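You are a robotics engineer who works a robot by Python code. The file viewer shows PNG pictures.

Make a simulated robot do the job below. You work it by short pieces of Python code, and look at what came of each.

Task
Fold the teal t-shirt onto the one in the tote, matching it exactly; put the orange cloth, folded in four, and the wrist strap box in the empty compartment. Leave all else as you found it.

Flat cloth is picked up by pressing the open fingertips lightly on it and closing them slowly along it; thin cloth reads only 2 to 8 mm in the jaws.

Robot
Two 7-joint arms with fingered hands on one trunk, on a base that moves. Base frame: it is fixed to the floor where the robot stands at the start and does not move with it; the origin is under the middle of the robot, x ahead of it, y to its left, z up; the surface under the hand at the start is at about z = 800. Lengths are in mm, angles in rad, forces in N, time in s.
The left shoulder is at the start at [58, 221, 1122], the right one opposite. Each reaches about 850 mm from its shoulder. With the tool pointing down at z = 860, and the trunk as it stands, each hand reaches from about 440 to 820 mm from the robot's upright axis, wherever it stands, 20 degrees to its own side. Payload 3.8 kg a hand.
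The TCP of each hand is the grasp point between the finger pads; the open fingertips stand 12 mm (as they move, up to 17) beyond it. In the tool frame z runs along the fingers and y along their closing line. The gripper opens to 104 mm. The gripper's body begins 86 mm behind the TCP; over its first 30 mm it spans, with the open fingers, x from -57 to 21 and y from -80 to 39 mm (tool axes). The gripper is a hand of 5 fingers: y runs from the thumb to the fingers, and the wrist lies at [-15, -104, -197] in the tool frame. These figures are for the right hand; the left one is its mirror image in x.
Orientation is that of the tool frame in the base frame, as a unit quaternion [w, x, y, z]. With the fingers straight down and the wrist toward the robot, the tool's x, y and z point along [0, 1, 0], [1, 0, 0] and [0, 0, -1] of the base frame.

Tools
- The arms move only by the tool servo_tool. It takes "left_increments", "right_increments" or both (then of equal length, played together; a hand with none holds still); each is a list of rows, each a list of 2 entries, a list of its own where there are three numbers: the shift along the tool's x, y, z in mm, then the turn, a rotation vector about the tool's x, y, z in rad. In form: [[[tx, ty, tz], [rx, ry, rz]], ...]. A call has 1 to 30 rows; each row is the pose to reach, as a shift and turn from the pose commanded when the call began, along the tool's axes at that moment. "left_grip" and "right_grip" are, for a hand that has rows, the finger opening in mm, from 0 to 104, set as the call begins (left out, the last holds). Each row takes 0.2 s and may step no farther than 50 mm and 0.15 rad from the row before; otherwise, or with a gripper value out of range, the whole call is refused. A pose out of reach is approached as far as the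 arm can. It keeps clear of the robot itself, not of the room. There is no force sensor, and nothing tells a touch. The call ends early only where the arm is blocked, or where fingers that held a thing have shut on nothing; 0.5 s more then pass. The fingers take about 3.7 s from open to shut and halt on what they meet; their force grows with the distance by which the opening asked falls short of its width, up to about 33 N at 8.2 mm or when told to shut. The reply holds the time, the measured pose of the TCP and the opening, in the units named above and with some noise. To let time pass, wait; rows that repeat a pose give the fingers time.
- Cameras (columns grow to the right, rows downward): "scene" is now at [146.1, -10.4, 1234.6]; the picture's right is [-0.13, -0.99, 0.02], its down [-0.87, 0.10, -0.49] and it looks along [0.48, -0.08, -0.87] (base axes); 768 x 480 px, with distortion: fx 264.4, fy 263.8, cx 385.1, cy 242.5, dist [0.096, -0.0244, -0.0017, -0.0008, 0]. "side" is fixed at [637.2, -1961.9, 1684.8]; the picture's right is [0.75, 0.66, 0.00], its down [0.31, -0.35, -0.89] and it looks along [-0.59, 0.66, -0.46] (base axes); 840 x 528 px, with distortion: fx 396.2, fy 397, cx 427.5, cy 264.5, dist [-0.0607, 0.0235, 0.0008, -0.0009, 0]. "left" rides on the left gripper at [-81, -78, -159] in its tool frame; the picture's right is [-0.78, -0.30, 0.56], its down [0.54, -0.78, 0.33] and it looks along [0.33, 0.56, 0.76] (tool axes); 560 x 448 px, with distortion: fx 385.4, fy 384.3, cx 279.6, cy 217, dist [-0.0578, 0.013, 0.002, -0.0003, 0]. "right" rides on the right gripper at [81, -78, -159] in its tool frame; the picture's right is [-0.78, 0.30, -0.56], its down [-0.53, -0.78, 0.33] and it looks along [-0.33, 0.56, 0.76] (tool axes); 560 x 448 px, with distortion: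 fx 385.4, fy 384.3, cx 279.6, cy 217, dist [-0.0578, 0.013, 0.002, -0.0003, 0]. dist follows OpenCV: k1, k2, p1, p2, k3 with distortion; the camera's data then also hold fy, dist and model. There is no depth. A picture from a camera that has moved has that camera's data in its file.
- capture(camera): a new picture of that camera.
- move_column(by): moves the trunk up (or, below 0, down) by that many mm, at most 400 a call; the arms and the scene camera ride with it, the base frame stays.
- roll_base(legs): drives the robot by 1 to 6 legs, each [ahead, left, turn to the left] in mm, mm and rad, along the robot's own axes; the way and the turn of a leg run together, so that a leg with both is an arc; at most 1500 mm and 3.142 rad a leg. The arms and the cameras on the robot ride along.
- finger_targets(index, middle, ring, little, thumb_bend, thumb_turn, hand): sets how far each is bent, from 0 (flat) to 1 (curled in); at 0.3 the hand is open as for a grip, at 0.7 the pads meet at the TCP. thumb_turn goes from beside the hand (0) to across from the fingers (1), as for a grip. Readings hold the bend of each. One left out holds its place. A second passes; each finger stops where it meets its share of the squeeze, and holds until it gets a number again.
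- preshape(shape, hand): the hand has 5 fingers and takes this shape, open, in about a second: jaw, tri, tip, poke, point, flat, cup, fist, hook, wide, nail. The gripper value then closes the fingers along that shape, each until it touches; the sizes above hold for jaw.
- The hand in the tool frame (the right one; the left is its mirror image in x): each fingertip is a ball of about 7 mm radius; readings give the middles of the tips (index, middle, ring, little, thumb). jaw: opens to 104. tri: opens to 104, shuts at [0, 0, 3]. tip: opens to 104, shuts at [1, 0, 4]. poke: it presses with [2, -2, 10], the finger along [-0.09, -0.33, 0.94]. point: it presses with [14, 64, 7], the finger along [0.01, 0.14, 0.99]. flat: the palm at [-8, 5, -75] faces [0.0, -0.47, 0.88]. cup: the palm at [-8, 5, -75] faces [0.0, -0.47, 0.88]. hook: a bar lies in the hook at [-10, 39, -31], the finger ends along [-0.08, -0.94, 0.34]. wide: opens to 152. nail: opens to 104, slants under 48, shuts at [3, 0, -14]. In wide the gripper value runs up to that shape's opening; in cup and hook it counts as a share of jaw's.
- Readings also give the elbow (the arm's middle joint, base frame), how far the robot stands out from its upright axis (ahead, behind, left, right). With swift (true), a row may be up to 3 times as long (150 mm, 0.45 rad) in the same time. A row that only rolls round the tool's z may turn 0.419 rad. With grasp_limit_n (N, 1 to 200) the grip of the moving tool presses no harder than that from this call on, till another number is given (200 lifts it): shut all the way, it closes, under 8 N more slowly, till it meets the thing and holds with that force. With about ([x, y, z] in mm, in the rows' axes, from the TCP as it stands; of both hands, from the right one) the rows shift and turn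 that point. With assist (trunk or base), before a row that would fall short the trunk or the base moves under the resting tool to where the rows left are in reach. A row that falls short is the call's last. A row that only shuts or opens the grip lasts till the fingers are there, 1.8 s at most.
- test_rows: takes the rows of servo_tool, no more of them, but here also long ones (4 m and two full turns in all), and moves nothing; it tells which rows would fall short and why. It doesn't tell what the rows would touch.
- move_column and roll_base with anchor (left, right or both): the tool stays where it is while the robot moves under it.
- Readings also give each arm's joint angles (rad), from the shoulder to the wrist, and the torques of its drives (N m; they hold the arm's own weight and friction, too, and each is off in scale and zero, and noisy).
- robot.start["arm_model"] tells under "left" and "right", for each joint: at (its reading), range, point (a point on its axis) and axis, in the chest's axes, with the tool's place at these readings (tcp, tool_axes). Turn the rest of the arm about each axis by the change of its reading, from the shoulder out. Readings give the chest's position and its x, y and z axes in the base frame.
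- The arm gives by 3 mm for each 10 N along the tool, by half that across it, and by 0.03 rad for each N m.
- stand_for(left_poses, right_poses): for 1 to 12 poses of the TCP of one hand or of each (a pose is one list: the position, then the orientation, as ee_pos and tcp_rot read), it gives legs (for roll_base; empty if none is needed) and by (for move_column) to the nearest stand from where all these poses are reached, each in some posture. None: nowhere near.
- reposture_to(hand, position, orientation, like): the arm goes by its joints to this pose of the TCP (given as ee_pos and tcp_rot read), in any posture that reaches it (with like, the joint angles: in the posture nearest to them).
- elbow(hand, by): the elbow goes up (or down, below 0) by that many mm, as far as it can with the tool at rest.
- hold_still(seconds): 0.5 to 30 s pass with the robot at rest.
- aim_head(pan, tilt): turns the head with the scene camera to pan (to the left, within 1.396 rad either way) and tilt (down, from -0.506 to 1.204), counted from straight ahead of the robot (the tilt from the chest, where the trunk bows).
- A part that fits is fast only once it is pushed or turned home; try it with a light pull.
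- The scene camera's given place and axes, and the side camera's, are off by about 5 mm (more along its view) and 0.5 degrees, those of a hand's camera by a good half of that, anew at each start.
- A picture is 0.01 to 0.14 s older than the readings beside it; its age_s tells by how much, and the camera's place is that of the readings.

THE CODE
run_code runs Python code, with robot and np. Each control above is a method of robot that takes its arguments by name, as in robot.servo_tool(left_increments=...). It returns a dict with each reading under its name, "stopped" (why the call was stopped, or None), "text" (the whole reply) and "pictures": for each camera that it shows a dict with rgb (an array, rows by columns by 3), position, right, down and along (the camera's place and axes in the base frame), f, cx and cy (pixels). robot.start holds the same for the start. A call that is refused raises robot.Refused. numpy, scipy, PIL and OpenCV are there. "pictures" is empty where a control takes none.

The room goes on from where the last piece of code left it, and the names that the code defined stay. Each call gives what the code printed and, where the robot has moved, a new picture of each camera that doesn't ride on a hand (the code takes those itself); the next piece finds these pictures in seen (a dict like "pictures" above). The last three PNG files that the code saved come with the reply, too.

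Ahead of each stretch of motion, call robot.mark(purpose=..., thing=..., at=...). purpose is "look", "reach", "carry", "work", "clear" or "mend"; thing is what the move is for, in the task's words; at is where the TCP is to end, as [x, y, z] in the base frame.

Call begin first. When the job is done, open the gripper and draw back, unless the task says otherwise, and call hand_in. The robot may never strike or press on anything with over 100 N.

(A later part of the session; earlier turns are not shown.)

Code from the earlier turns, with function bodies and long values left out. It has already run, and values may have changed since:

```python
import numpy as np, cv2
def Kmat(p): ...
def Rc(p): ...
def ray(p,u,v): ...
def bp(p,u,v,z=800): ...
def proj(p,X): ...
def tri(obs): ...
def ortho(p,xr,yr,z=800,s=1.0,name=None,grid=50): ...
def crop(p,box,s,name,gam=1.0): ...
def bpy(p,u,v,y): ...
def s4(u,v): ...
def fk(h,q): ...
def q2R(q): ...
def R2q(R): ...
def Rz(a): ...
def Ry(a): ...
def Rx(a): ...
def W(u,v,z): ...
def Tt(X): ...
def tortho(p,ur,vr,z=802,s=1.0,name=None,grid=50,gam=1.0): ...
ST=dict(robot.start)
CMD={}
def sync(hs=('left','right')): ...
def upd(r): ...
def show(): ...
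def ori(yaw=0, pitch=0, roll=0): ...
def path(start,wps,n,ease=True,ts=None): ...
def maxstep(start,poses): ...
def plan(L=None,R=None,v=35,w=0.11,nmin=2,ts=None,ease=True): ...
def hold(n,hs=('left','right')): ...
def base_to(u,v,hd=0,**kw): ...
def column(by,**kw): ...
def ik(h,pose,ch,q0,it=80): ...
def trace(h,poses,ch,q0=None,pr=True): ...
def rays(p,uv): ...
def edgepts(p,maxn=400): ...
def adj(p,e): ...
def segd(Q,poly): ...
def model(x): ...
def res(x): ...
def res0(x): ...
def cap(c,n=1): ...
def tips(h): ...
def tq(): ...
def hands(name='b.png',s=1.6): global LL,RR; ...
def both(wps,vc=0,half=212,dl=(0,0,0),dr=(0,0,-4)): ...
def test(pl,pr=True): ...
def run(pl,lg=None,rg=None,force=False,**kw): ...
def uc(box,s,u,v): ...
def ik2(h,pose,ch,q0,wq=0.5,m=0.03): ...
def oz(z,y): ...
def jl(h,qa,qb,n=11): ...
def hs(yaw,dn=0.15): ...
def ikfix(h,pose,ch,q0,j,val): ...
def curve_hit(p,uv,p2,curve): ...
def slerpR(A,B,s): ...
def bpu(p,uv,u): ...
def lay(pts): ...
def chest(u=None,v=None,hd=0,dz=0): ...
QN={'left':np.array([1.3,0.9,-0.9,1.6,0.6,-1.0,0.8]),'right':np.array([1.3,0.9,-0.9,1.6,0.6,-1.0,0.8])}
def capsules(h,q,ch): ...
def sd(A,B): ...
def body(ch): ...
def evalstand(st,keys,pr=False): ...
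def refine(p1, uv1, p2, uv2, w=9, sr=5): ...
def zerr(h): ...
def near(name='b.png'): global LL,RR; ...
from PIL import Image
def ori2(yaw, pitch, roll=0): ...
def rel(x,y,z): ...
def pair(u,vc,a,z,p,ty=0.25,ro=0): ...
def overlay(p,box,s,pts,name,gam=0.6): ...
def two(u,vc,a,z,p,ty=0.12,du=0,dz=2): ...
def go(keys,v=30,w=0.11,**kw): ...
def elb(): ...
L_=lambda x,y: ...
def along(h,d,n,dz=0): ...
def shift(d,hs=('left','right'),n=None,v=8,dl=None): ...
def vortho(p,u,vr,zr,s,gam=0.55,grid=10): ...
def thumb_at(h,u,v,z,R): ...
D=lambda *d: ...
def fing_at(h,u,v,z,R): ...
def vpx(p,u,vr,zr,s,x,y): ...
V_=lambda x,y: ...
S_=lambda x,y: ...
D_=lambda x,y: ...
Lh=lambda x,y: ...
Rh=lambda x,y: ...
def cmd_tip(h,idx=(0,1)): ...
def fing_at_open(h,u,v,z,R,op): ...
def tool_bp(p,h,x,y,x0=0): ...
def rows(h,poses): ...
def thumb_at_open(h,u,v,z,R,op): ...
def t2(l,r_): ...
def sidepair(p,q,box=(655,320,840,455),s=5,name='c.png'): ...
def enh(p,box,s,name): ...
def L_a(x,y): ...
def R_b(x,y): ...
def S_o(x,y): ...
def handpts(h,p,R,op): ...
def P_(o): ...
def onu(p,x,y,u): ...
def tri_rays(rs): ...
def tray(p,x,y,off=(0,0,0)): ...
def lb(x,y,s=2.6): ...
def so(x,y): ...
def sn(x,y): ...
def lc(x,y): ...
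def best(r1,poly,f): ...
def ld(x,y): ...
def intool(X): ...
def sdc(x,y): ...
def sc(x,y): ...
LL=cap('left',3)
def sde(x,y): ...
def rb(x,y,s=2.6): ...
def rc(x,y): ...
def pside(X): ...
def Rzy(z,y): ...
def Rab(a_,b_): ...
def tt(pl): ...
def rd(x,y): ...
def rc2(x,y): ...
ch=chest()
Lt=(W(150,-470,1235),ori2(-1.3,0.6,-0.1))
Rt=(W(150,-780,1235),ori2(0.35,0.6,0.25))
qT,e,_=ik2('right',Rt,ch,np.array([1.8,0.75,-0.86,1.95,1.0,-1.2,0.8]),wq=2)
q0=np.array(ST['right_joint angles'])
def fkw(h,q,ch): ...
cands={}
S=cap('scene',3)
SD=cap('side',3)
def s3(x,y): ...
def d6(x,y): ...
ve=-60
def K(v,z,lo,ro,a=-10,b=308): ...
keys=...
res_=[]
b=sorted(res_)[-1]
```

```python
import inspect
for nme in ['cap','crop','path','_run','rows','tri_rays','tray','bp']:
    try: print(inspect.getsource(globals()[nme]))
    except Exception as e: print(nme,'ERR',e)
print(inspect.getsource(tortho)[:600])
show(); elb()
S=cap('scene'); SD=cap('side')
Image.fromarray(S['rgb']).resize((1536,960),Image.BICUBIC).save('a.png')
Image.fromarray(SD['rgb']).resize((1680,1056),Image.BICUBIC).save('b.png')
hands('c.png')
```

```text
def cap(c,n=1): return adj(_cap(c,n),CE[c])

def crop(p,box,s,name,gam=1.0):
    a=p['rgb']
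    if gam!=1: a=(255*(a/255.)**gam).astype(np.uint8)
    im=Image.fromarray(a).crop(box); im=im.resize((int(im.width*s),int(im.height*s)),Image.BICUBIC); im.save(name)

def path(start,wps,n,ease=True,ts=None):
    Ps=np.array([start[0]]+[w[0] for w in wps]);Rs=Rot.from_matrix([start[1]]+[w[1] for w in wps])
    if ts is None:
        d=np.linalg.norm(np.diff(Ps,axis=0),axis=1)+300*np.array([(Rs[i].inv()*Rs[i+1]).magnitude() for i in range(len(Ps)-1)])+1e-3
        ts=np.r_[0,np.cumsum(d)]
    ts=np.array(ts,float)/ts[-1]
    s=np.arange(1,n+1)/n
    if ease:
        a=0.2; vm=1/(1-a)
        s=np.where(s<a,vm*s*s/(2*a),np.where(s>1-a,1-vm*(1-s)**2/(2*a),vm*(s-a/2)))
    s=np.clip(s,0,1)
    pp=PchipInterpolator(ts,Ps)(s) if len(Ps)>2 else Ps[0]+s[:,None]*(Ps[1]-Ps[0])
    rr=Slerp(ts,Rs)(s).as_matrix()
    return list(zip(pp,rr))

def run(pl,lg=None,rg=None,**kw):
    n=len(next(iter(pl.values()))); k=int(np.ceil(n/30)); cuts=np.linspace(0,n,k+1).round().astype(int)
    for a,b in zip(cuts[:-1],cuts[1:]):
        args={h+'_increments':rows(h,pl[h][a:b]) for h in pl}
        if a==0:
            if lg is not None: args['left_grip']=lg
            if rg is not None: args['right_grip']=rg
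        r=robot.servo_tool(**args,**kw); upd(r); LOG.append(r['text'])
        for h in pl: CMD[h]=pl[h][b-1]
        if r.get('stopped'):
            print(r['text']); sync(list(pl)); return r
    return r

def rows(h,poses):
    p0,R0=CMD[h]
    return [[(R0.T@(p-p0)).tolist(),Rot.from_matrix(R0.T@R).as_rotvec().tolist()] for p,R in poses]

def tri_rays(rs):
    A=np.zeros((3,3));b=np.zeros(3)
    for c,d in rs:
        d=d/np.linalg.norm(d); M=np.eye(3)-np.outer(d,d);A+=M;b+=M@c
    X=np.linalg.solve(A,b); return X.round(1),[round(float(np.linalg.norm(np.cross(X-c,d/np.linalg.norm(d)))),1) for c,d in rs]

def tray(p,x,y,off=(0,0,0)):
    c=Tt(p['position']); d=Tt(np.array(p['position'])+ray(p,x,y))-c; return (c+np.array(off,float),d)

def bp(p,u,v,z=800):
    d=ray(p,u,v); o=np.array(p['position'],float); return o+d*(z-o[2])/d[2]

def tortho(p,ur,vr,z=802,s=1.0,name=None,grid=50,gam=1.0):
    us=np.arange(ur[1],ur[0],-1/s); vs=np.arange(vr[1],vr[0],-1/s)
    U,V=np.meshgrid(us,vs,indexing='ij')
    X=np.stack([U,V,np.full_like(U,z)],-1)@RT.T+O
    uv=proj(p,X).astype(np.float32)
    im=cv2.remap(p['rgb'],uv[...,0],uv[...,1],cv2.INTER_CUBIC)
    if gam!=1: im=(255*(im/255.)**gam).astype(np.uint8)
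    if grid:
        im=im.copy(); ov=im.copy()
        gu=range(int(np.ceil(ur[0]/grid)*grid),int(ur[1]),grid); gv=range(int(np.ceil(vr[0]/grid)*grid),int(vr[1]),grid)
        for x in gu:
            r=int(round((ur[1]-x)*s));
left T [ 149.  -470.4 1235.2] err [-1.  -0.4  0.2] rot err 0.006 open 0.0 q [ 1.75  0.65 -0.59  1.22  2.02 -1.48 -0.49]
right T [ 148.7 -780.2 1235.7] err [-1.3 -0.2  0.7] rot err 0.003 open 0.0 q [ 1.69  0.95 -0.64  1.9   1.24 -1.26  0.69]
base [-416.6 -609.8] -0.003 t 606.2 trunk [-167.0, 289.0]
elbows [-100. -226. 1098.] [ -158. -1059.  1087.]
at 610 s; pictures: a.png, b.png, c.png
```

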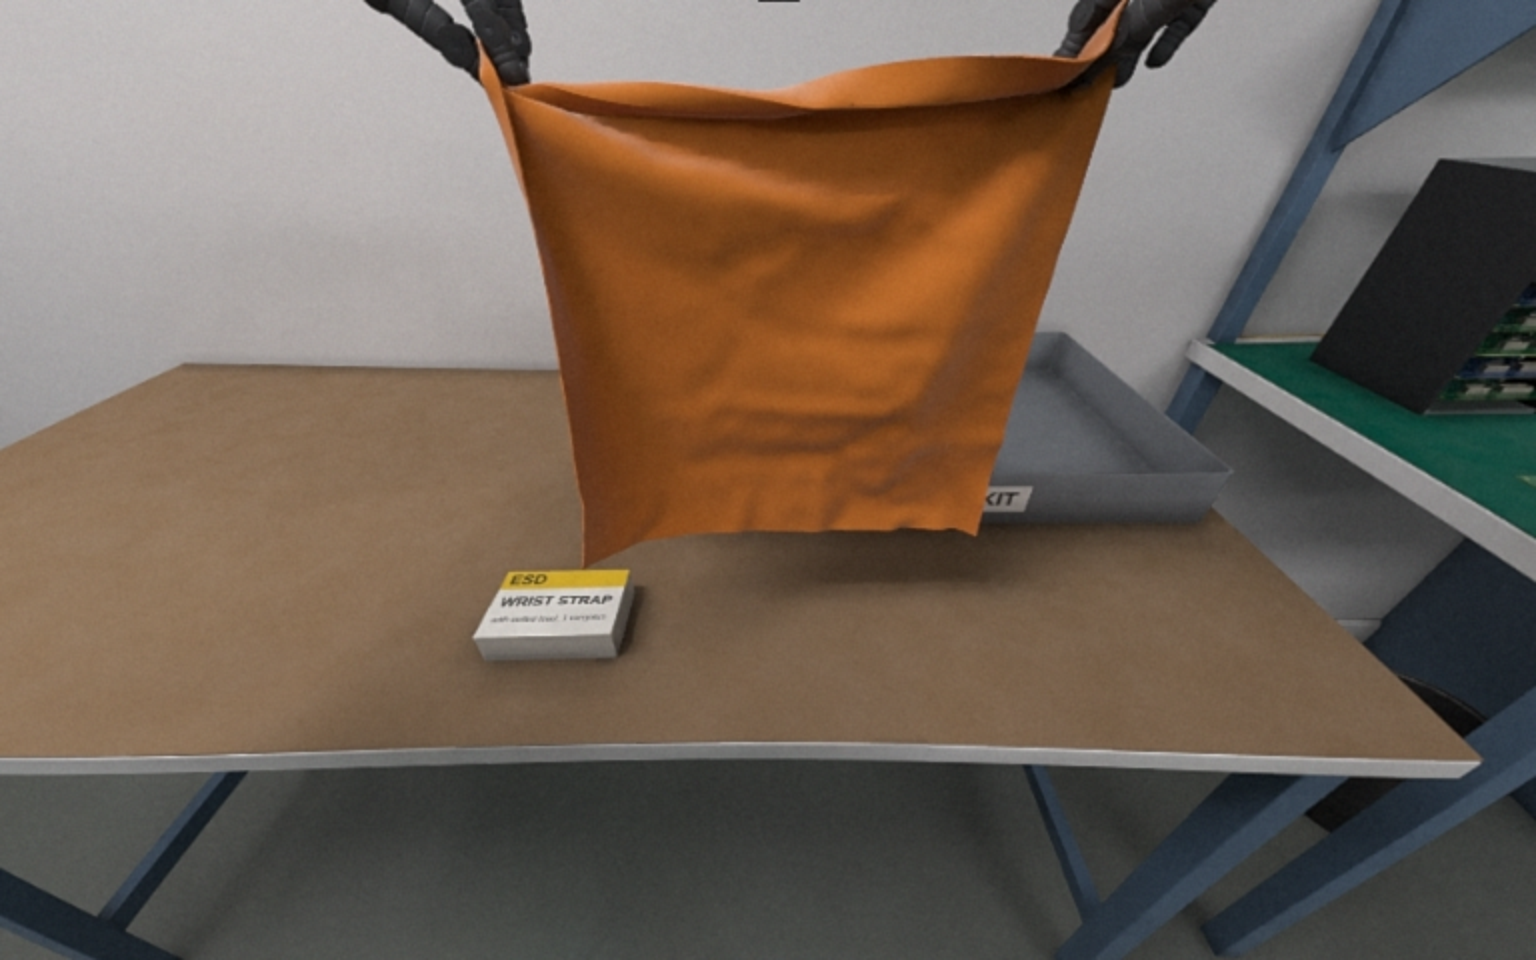

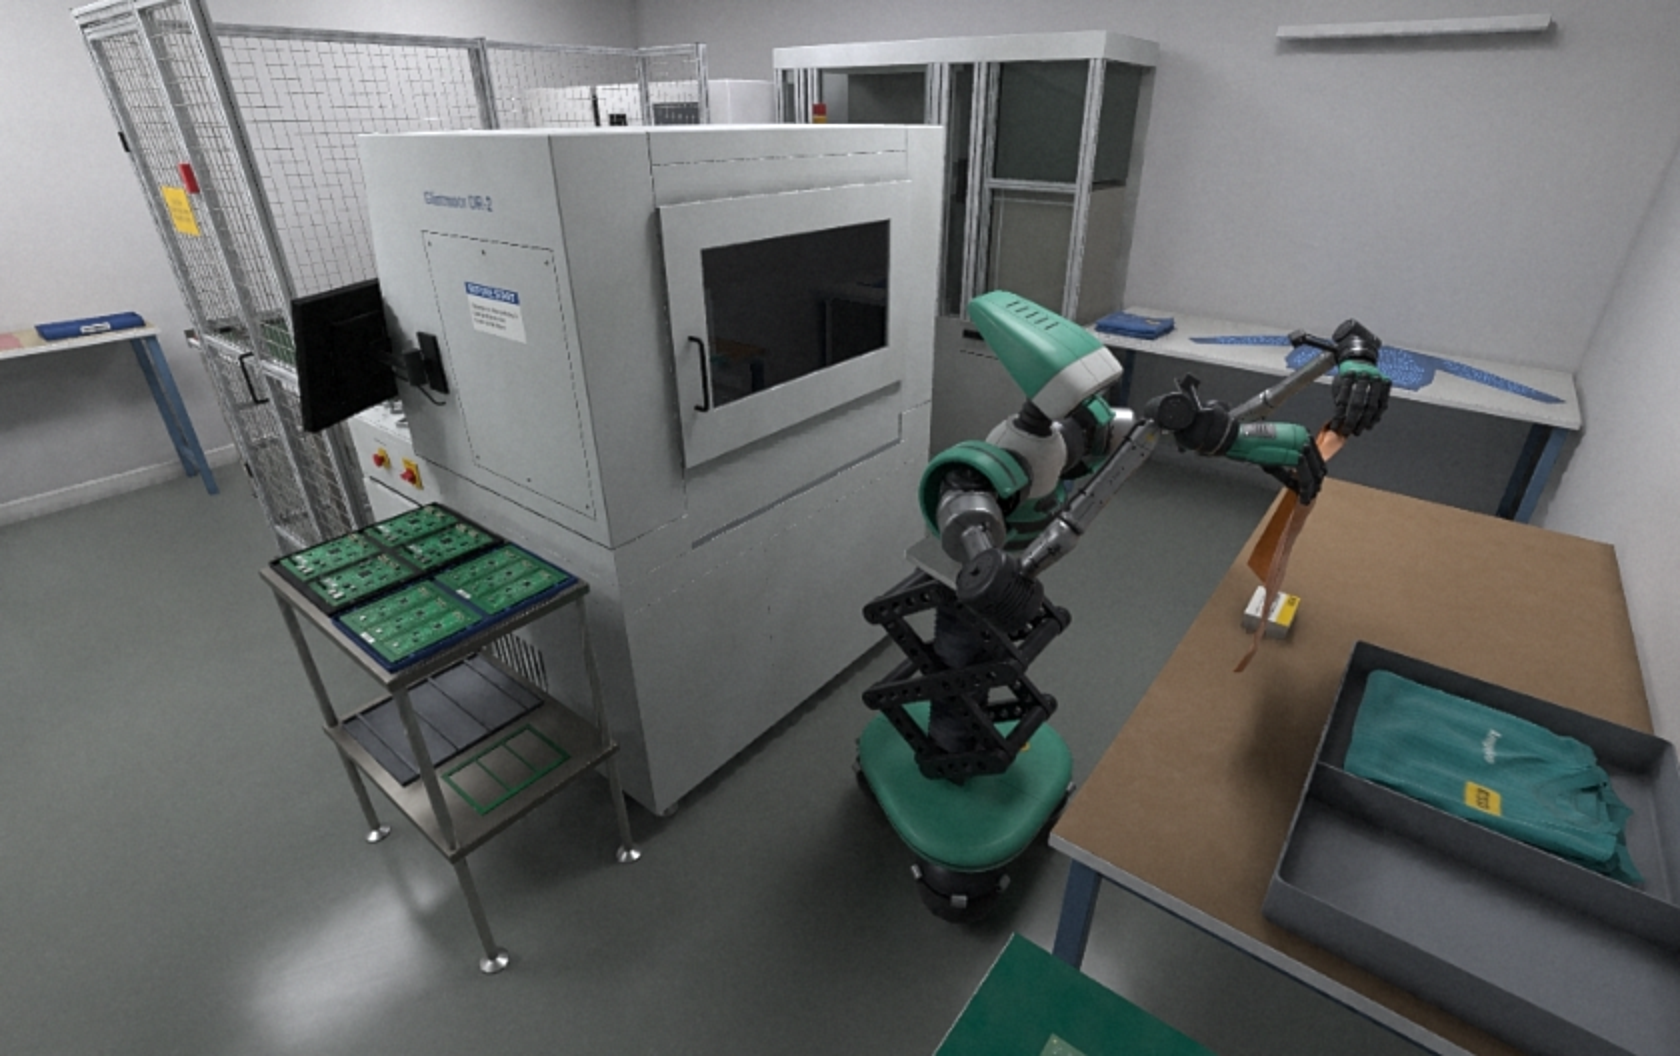

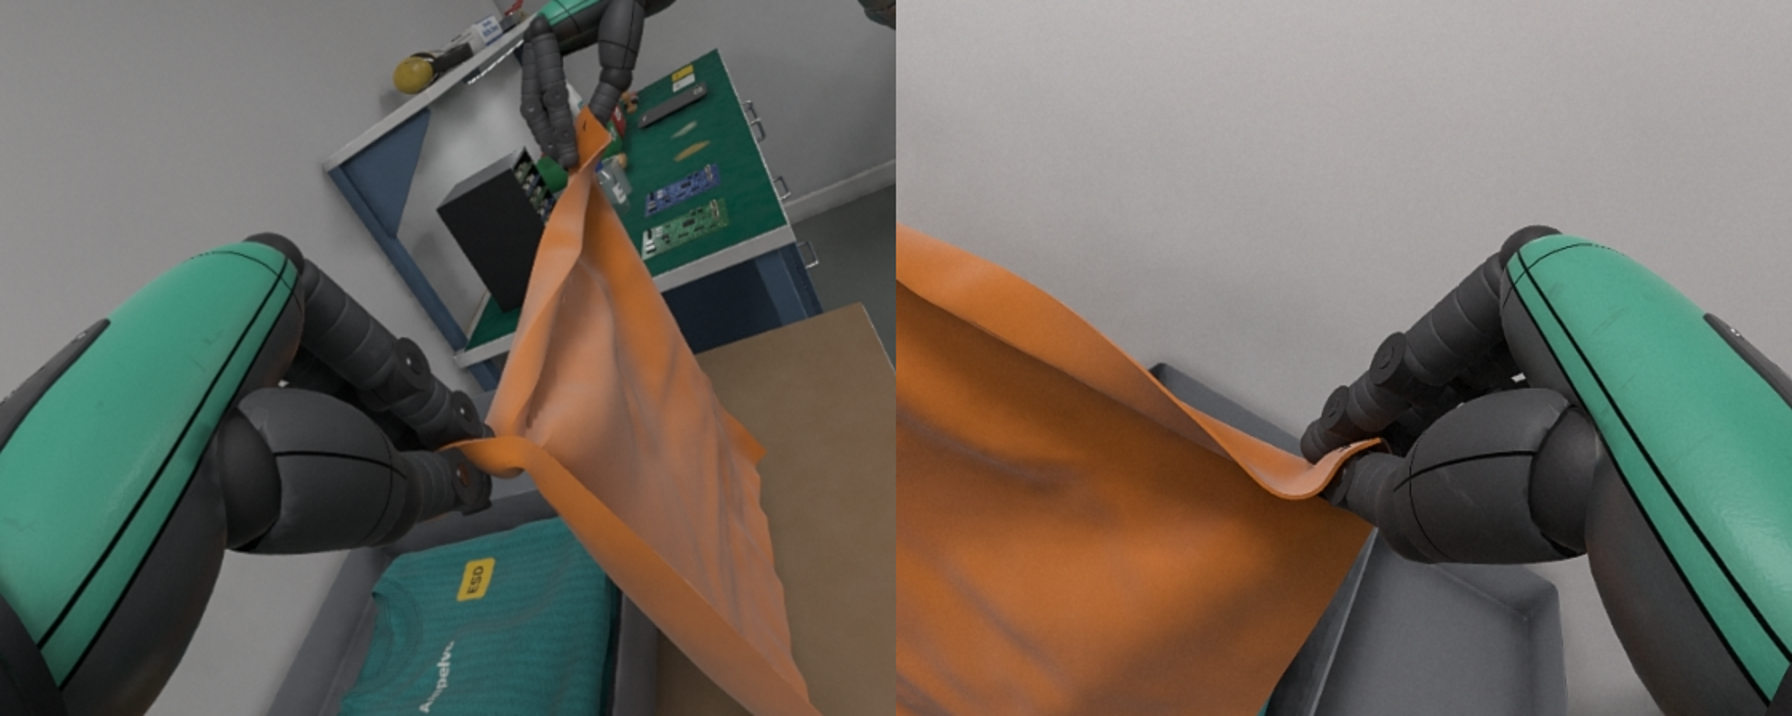

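```python
print(ve)
st=(-330,-540,1.3,-40)
print(evalstand(st,keys,True))
ch=chest(*st)
for k in keys:
    for h in k:
        q,e,pts=ik2(h,k[h],ch,QN[h],wq=2)
        print(h,Tt(k[h][0]).round(),'elbow',Tt(pts[3]).round(),'wrist',Tt(pts[5]).round(),round(e,1))
print(ST['how far the robot stands out'] if 'how far the robot stands out' in ST else [k for k in ST])
```

```text
-60
[('left', [1.69, 0.11, -0.83, 1.32, 1.2, -0.99, 0.01], 0, 188, 206), ('right', [1.89, 0.74, -0.39, 0.52, 1.31, -1.37, -0.66], 0, 275, 265)] 268
[('left', [1.44, 0.24, -0.98, 1.92, 0.76, -0.92, 0.52], 0, 103, 131), ('right', [1.05, 1.09, 0.1, 1.33, 1.47, -1.46, -0.42], 0, 283, 149)] 252
[('left', [1.18, 0.21, -1.24, 2.2, 0.22, -1.01, 0.8], 0, 47, 55), ('right', [0.5, 0.78, 0.82, 1.67, 1.25, -1.75, -0.53], 0, 257, 40)] 131
[('left', [1.09, 0.39, -1.25, 1.99, 0.26, -0.49, 0.68], 0, 131, 41), ('right', [0.55, 0.88, 0.43, 1.53, 1.18, -1.5, -0.48], 0, 263, 59)] 224
[('left', [1.11, 0.39, -1.34, 1.58, 0.3, 0.04, 0.63], 0, 211, 44), ('right', [0.87, 0.92, -0.19, 1.23, 1.11, -1.25, -0.37], 0, 269, 92)] 240
34.97245286936299
left [ -10.   10. 1150.] elbow [-454. -123. 1061.] wrist [-204.  -28. 1254.] 0.1
right [ 308.   10. 1150.] elbow [ 143. -364. 1120.] wrist [ 365. -171. 1269.] 0.2
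left [ -10. -120. 1075.] elbow [-504. -122. 1009.] wrist [-213. -161. 1159.] 0.0
right [ 308. -120. 1075.] elbow [ 188. -493. 1011.] wrist [ 351. -290. 1214.] 0.1
left [ -10. -240.  965.] elbow [-492. -159.  921.] wrist [-213. -281. 1049.] 0.0
right [ 308. -240.  965.] elbow [ 133. -509.  893.] wrist [ 343. -397. 1120.] 0.1
left [ -10. -160.  900.] elbow [-544. -180.  891.] wrist [-223. -188.  963.] 0.0
right [ 308. -160.  900.] elbow [ 190. -590. 1082.] wrist [ 332. -293. 1079.] 0.1
left [-10. -75. 822.] elbow [-547. -173.  900.] wrist [-229.  -93.  863.] 0.0
right [308. -75. 822.] elbow [ 183. -481.  997.] wrist [ 315. -180. 1019.] 0.1
['stopped', 'text', 't', 'left_ee_pos', 'left_tcp_rot', 'left_opening', 'left_shape', 'left_bend', 'left_fingertips', 'left_joint angles', 'left_joint torques', 'left_elbow', 'right_ee_pos', 'right_tcp_rot', 'right_opening', 'right_shape', 'right_bend', 'right_fingertips', 'right_joint angles', 'right_joint torques', 'right_elbow', 'trunk travel left (down, up)', 'robot x, y, heading', 'stands out', 'chest position', 'chest axes', 'head pan, tilt', 'pictures', 'arm_model', "left joints allow a turn about the tool's z of", "right joints allow a turn about the tool's z of", 'right hand out of reach, approached as far as the arm can', 'stopped in leg 1', 'cut short']
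at 610 s; pictures: none, as the robot has not moved
```

```python
robot.mark(purpose='carry',thing='orange cloth',at=W(150,10,1160).round().tolist())
r=base_to(-330,-540,1.3); show(); elb(); print(ST['stands out'])
hands('c.png',1.2)
```

```text
left T [-312.8   44.5 1235.6] err [0. 0. 0.] rot err 0.0 open 0.0 q [ 1.75  0.65 -0.59  1.22  2.02 -1.48 -0.49]
right T [ -14.1  -36.9 1235.6] err [0. 0. 0.] rot err 0.0 open 0.0 q [ 1.69  0.95 -0.64  1.9   1.24 -1.26  0.69]
base [-322.6 -536.8] 1.304 t 613.4 trunk [-167.0, 289.0]
elbows [-614. -132. 1098.] [ 174. -406. 1088.]
[630.0, 360.0, 460.0, 530.0]
at 615 s; pictures: scene, side, c.png
```

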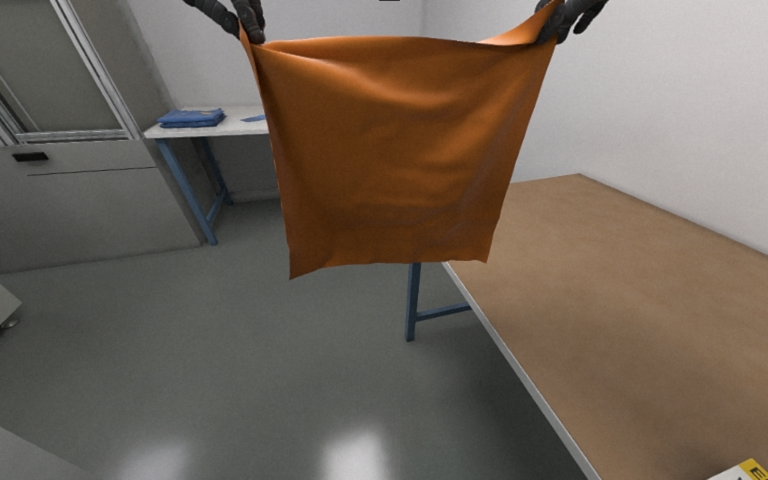

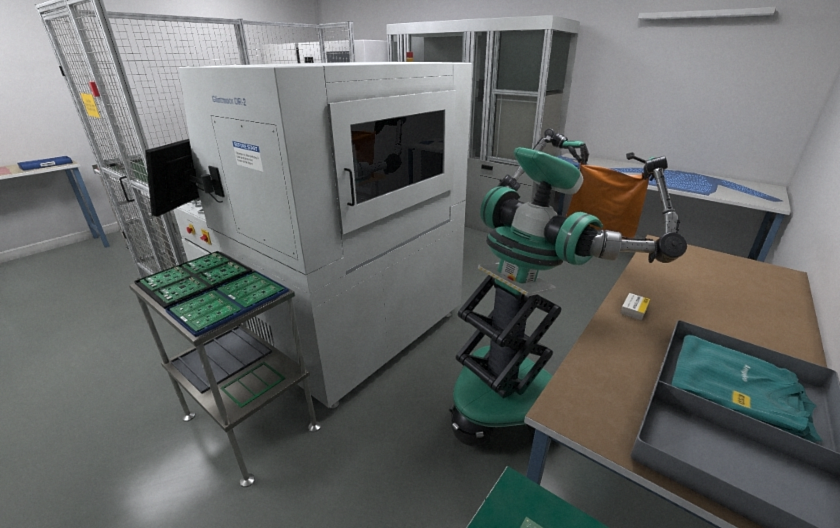

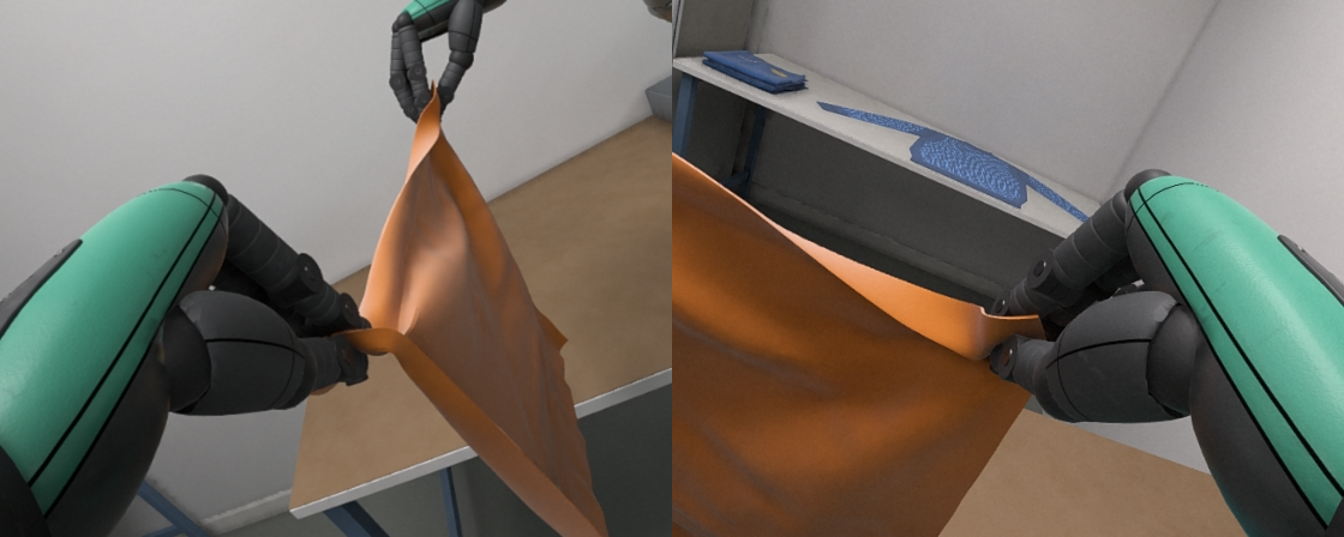

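```python
k0=K(15,1160,(0.27,0.6,0),(1.7,0.5,0.15),a=-5,b=310)
mid=K(5,1215,(0.13,0.6,-0.05),(1.68,0.55,0.2),a=-150,b=160); mid['left']=(W(-150,28,1215),mid['left'][1]); mid['right']=(W(160,-12,1215),mid['right'][1])
pl=plan(L=[mid['left'],k0['left']],R=[mid['right'],k0['right']],v=28,ts=[0,1,2])
print(len(pl['left']),tt(pl),[round(np.linalg.norm(a[0]-b[0])) for a,b in zip(pl['left'],pl['right'])])
if tt(pl)=='ok':
    robot.mark(purpose='carry',thing='orange cloth',at=k0['right'][0].round().tolist())
    run(pl); show(); elb()
    upd(robot.aim_head(pan=-0.62,tilt=0.55))
    S=cap('scene'); Image.fromarray(S['rgb']).resize((1536,960),Image.BICUBIC).save('a.png'); hands('c.png',1.4)
```

```text
17 ok [310, 310, 310, 311, 311, 312, 312, 312, 313, 313, 314, 314, 314, 315, 315, 315, 315]
left T [  -5.4   16.1 1159.4] err [-0.4  1.1 -0.6] rot err 0.003 open 0.0 q [ 1.79  0.17 -1.    1.27  1.36 -0.87  0.02]
right T [ 309.8   14.9 1159.6] err [-0.2 -0.1 -0.4] rot err 0.004 open 0.0 q [ 1.93  0.76 -0.59  0.48  1.47 -1.32 -0.67]
base [-322.7 -536.9] 1.304 t 619.2 trunk [-167.0, 289.0]
elbows [-468. -122. 1100.] [ 147. -366. 1138.]
at 621 s; pictures: scene, side, a.png, c.png
```

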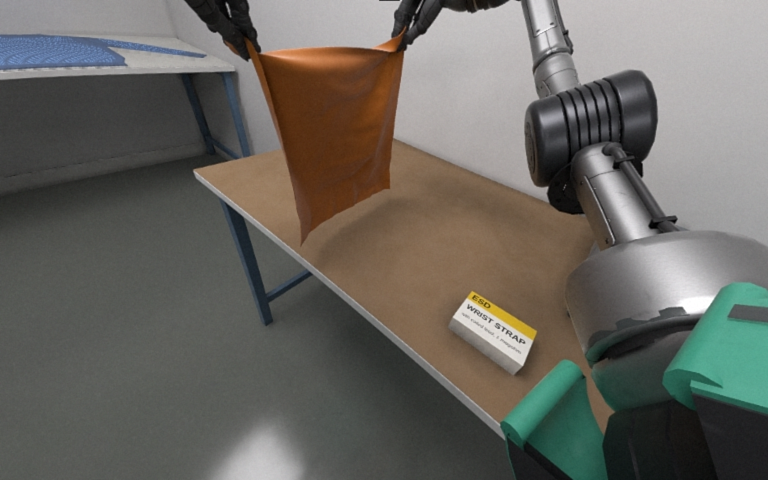

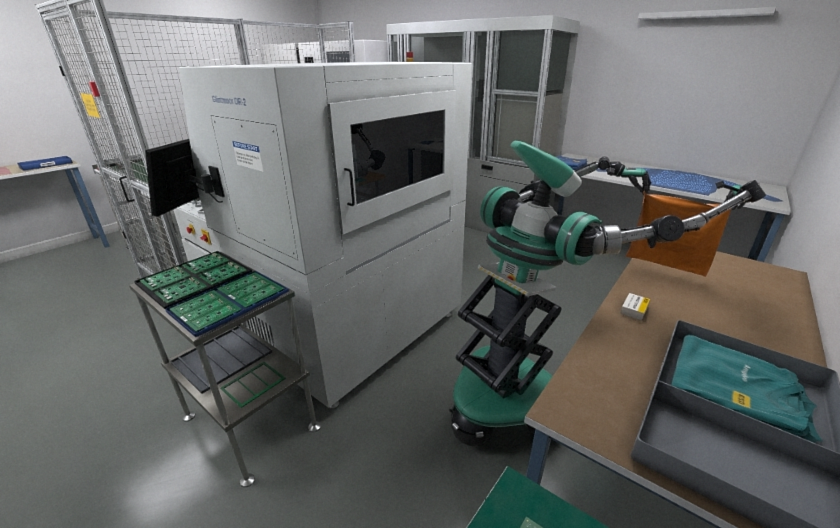

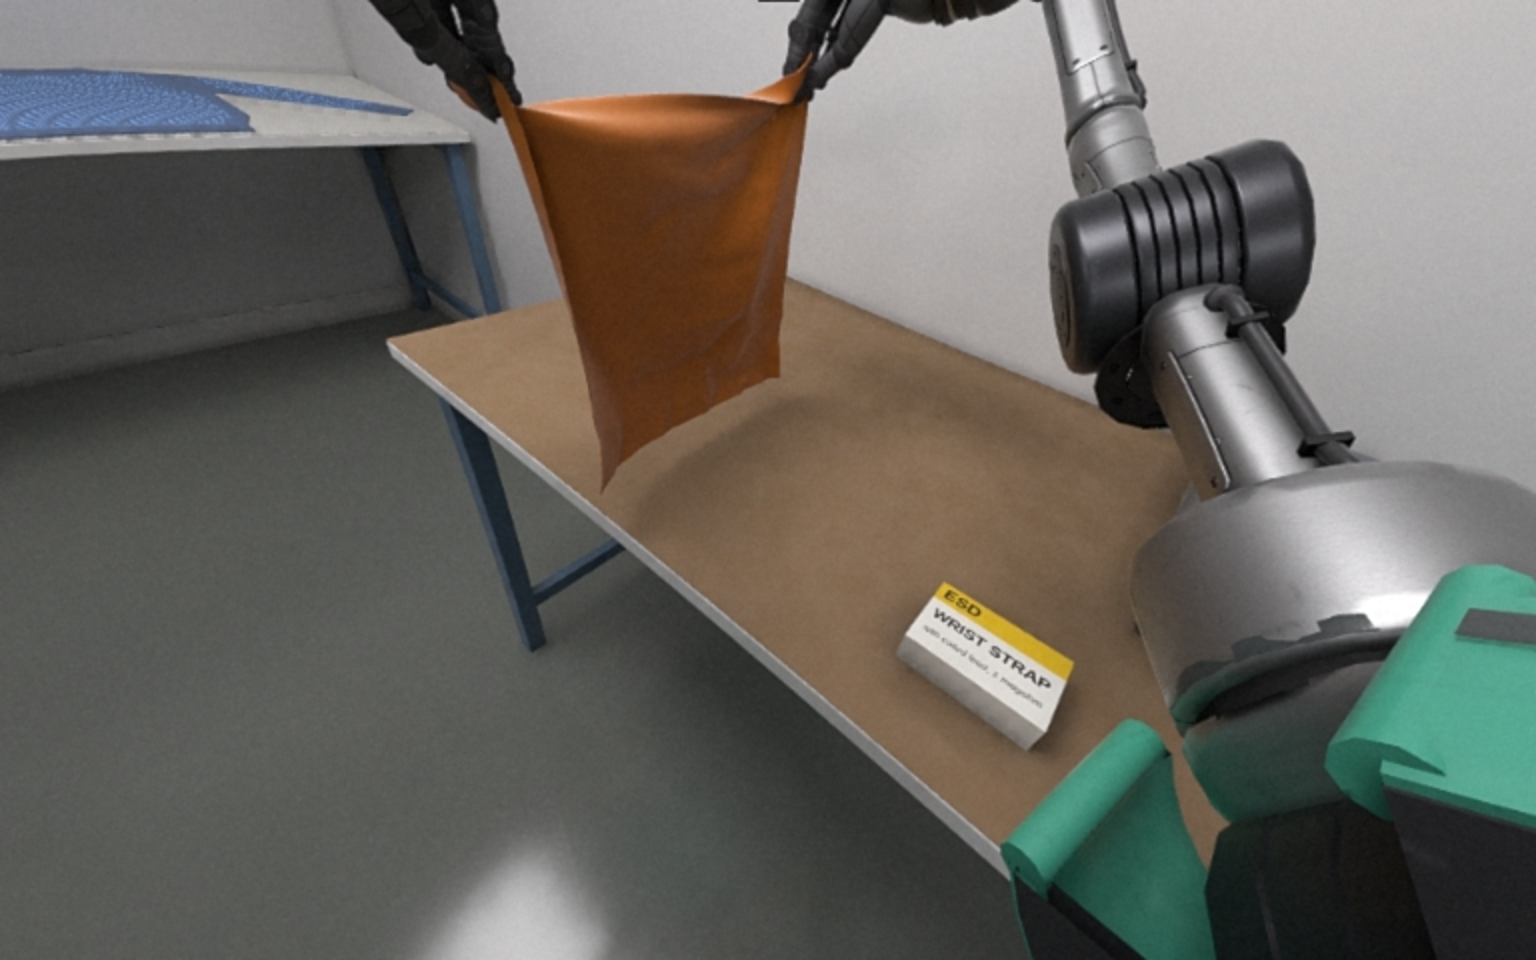

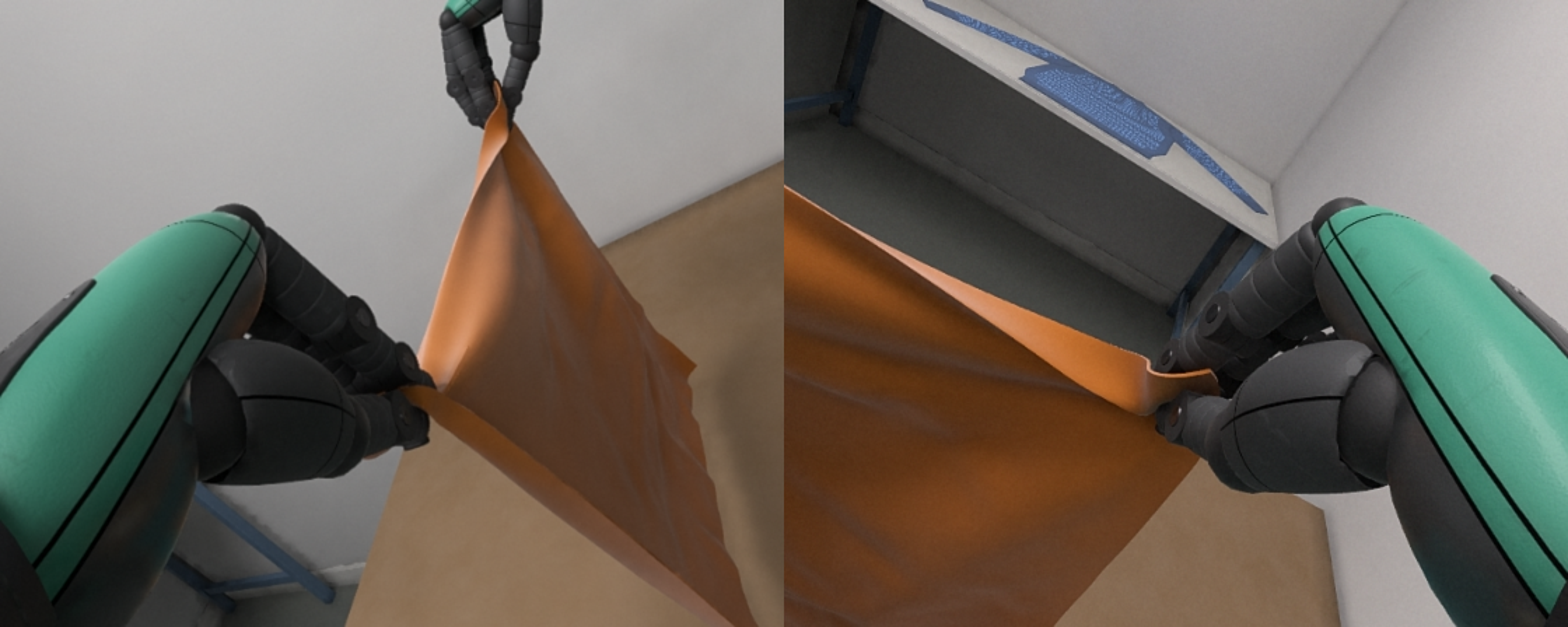

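```python
SD=cap('side'); crop(SD,(610,170,770,300),8,'b.png',0.8)
print(tri_rays([tray(S,301.5,246),tray(SD,631,256.5)]))
print(tri_rays([tray(S,390,188.5),tray(SD,707,275.5),tray(LL,698/1.4,366/1.4)]))
print(tri_rays([tray(S,390,188.5),tray(LL,698/1.4,366/1.4)]))
```

```text
(array([  3.8, -30.5, 849.3]), [12.0, 12.0])
(array([323.6,  -1.3, 844.4]), [3.2, 9.3, 6.2])
(array([319. ,  -3.9, 842.4]), [1.5, 1.5])
at 621 s; pictures: b.png
```

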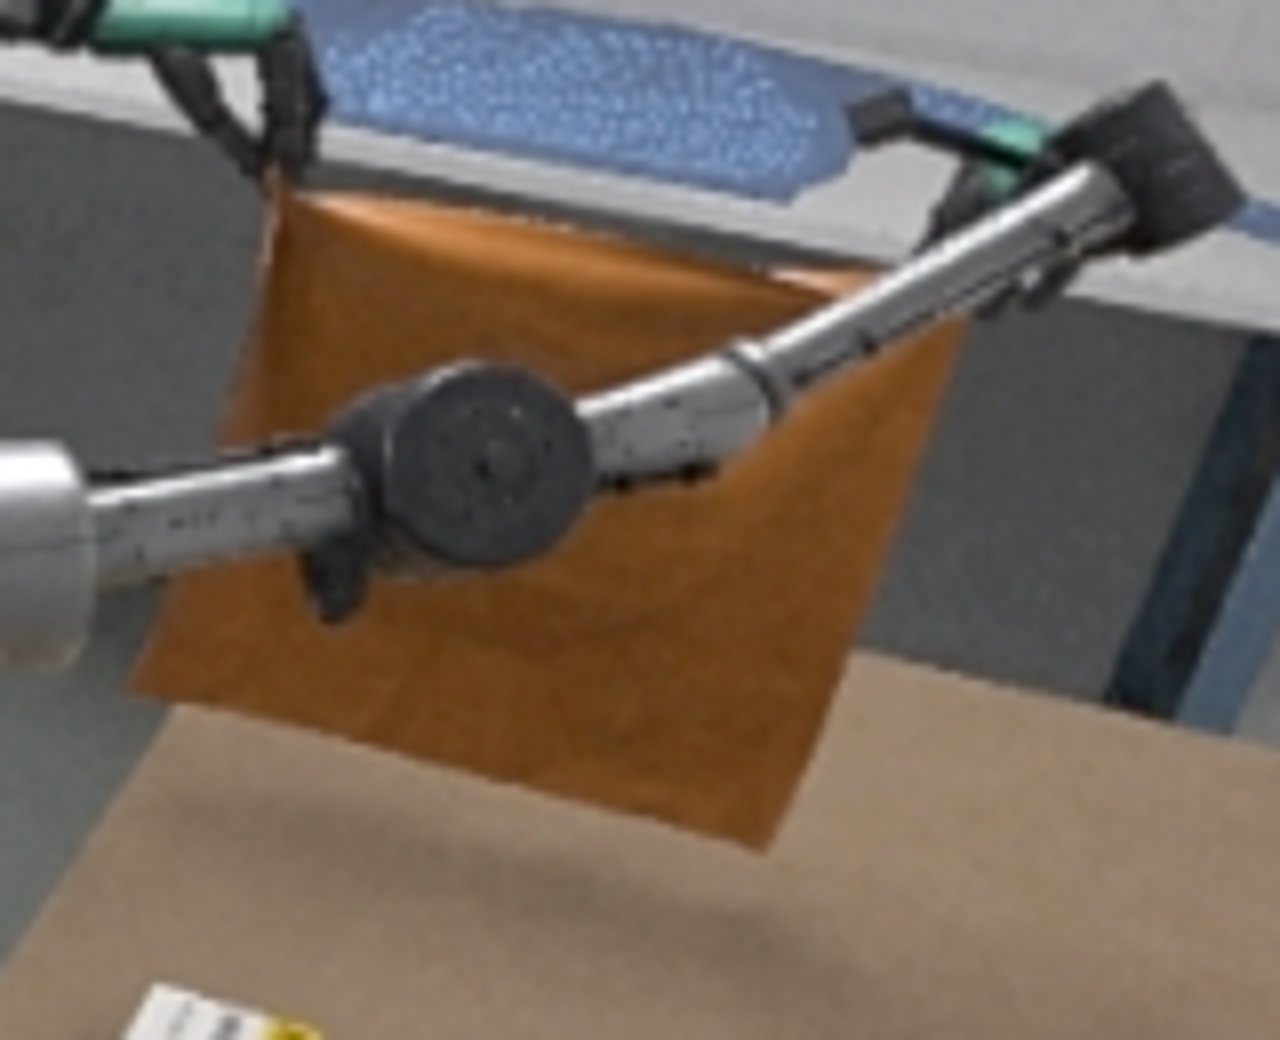

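```python
ks=[K(8,1123,(0.27,0.62,0),(1.7,0.48,0.15),a=-7,b=310),K(-100,1106,(0.27,0.68,0),(1.66,0.42,0.12),a=-8,b=310),K(-165,1060,(0.27,0.7,0),(1.63,0.38,0.1),a=-8,b=310)]
pl=plan(L=[k['left'] for k in ks],R=[k['right'] for k in ks],v=17)
print(len(pl['left']),tt(pl))
if tt(pl)=='ok':
    robot.mark(purpose='work',thing='orange cloth',at=W(310,-75,822).round().tolist())
    run(pl); show(); elb()
    S=cap('scene'); crop(S,(200,60,520,340),4,'a.png',0.8); hands('c.png',1.4); SD=cap('side'); crop(SD,(600,180,760,330),7,'b.png',0.8)
```

```text
21 ok
left T [  -8.5 -164.5 1059.4] err [-0.5  0.5 -0.6] rot err 0.008 open 0.0 q [ 1.49  0.28 -1.14  2.05  0.62 -0.91  0.76]
right T [ 308.3 -164.8 1059.8] err [-1.7  0.2 -0.2] rot err 0.005 open 0.0 q [ 0.98  1.75 -0.56  1.49  2.3  -0.94 -0.59]
base [-322.7 -536.9] 1.304 t 625.6 trunk [-167.0, 289.0]
elbows [-501. -127. 1010.] [ 184. -609. 1127.]
at 626 s; pictures: scene, side, a.png, c.png, b.png
```

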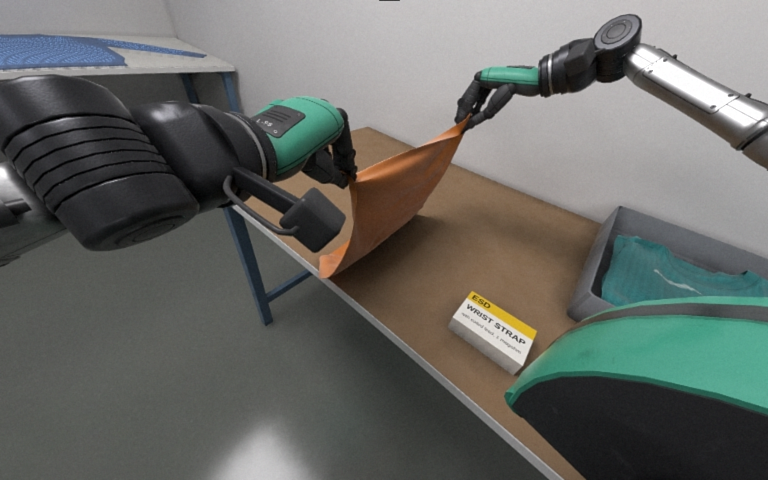

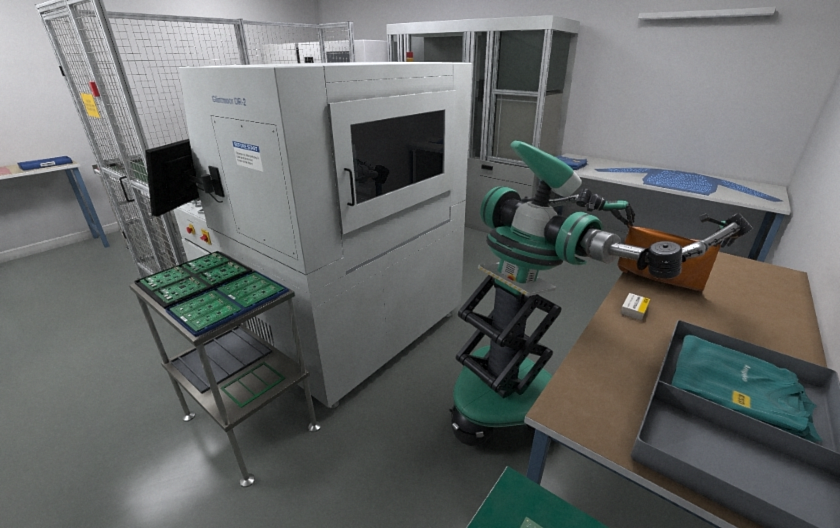

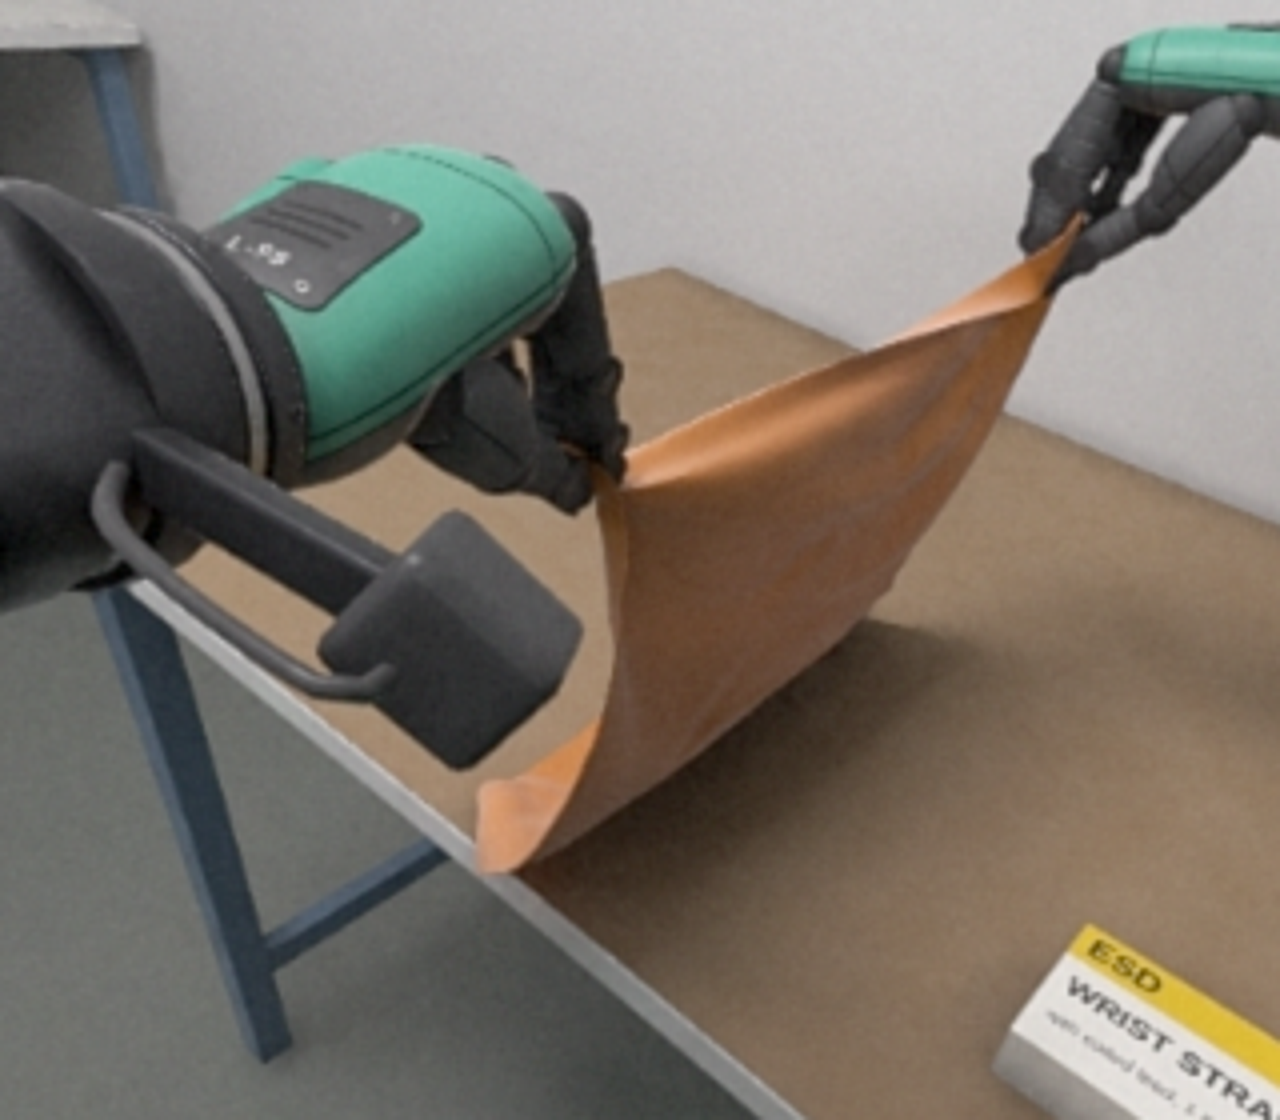

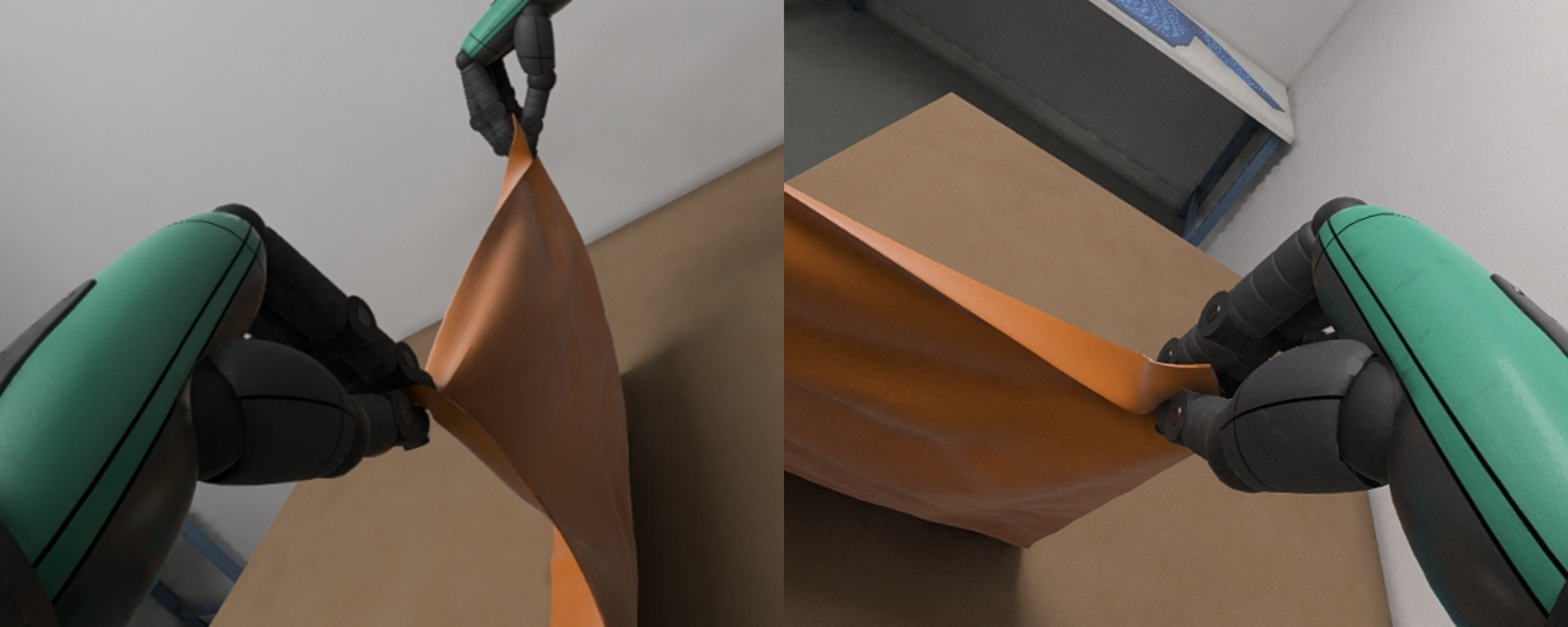

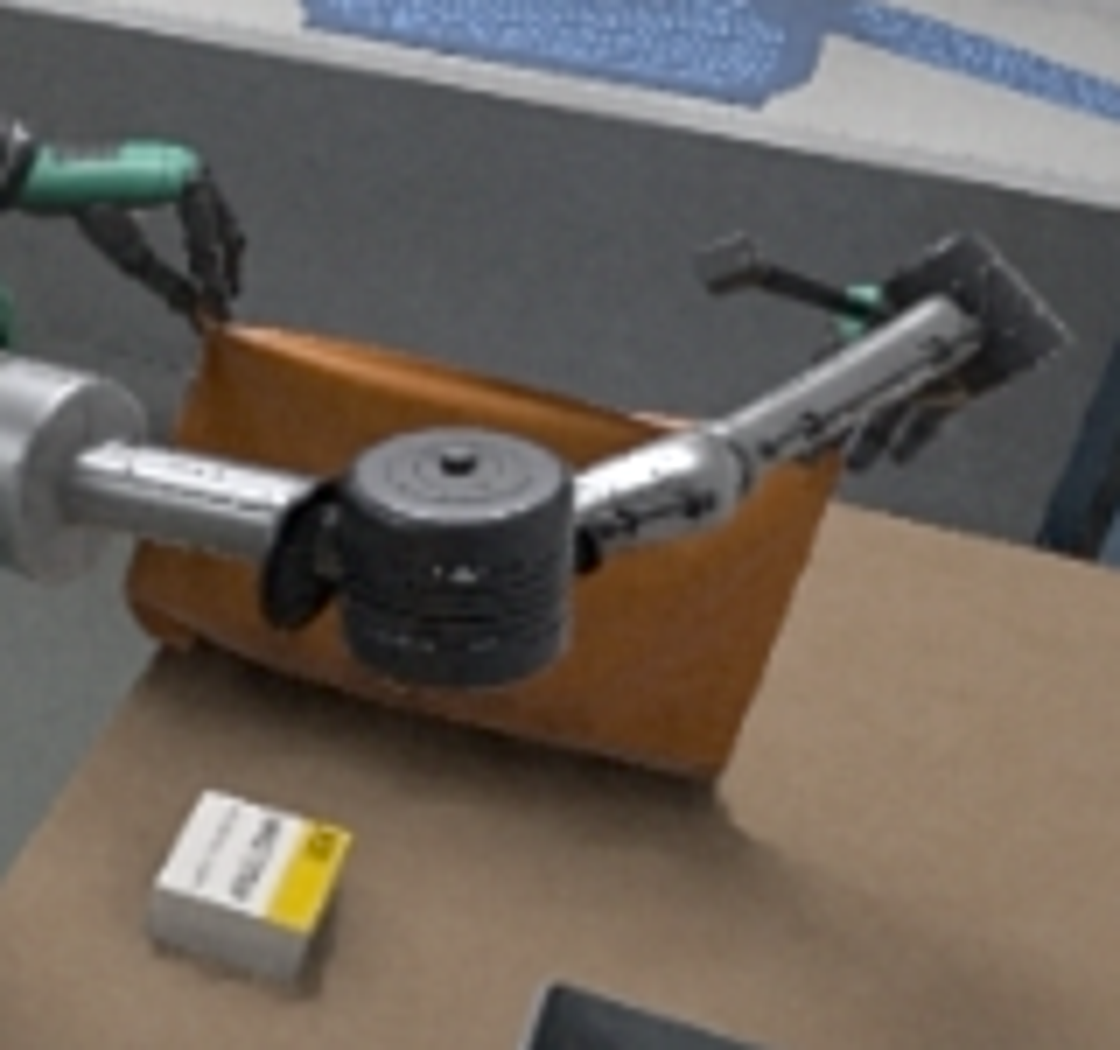

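```python
S=cap('scene',4); crop(S,(300,230,380,295),14,'a.png',0.7); SD=cap('side',4); crop(SD,(605,250,660,290),20,'b.png',0.6)
tortho(S,(-80,380),(-260,60),z=806,s=2.5,name='c.png',gam=0.7,grid=20)
```

```text
at 626 s; pictures: a.png, b.png, c.png
```

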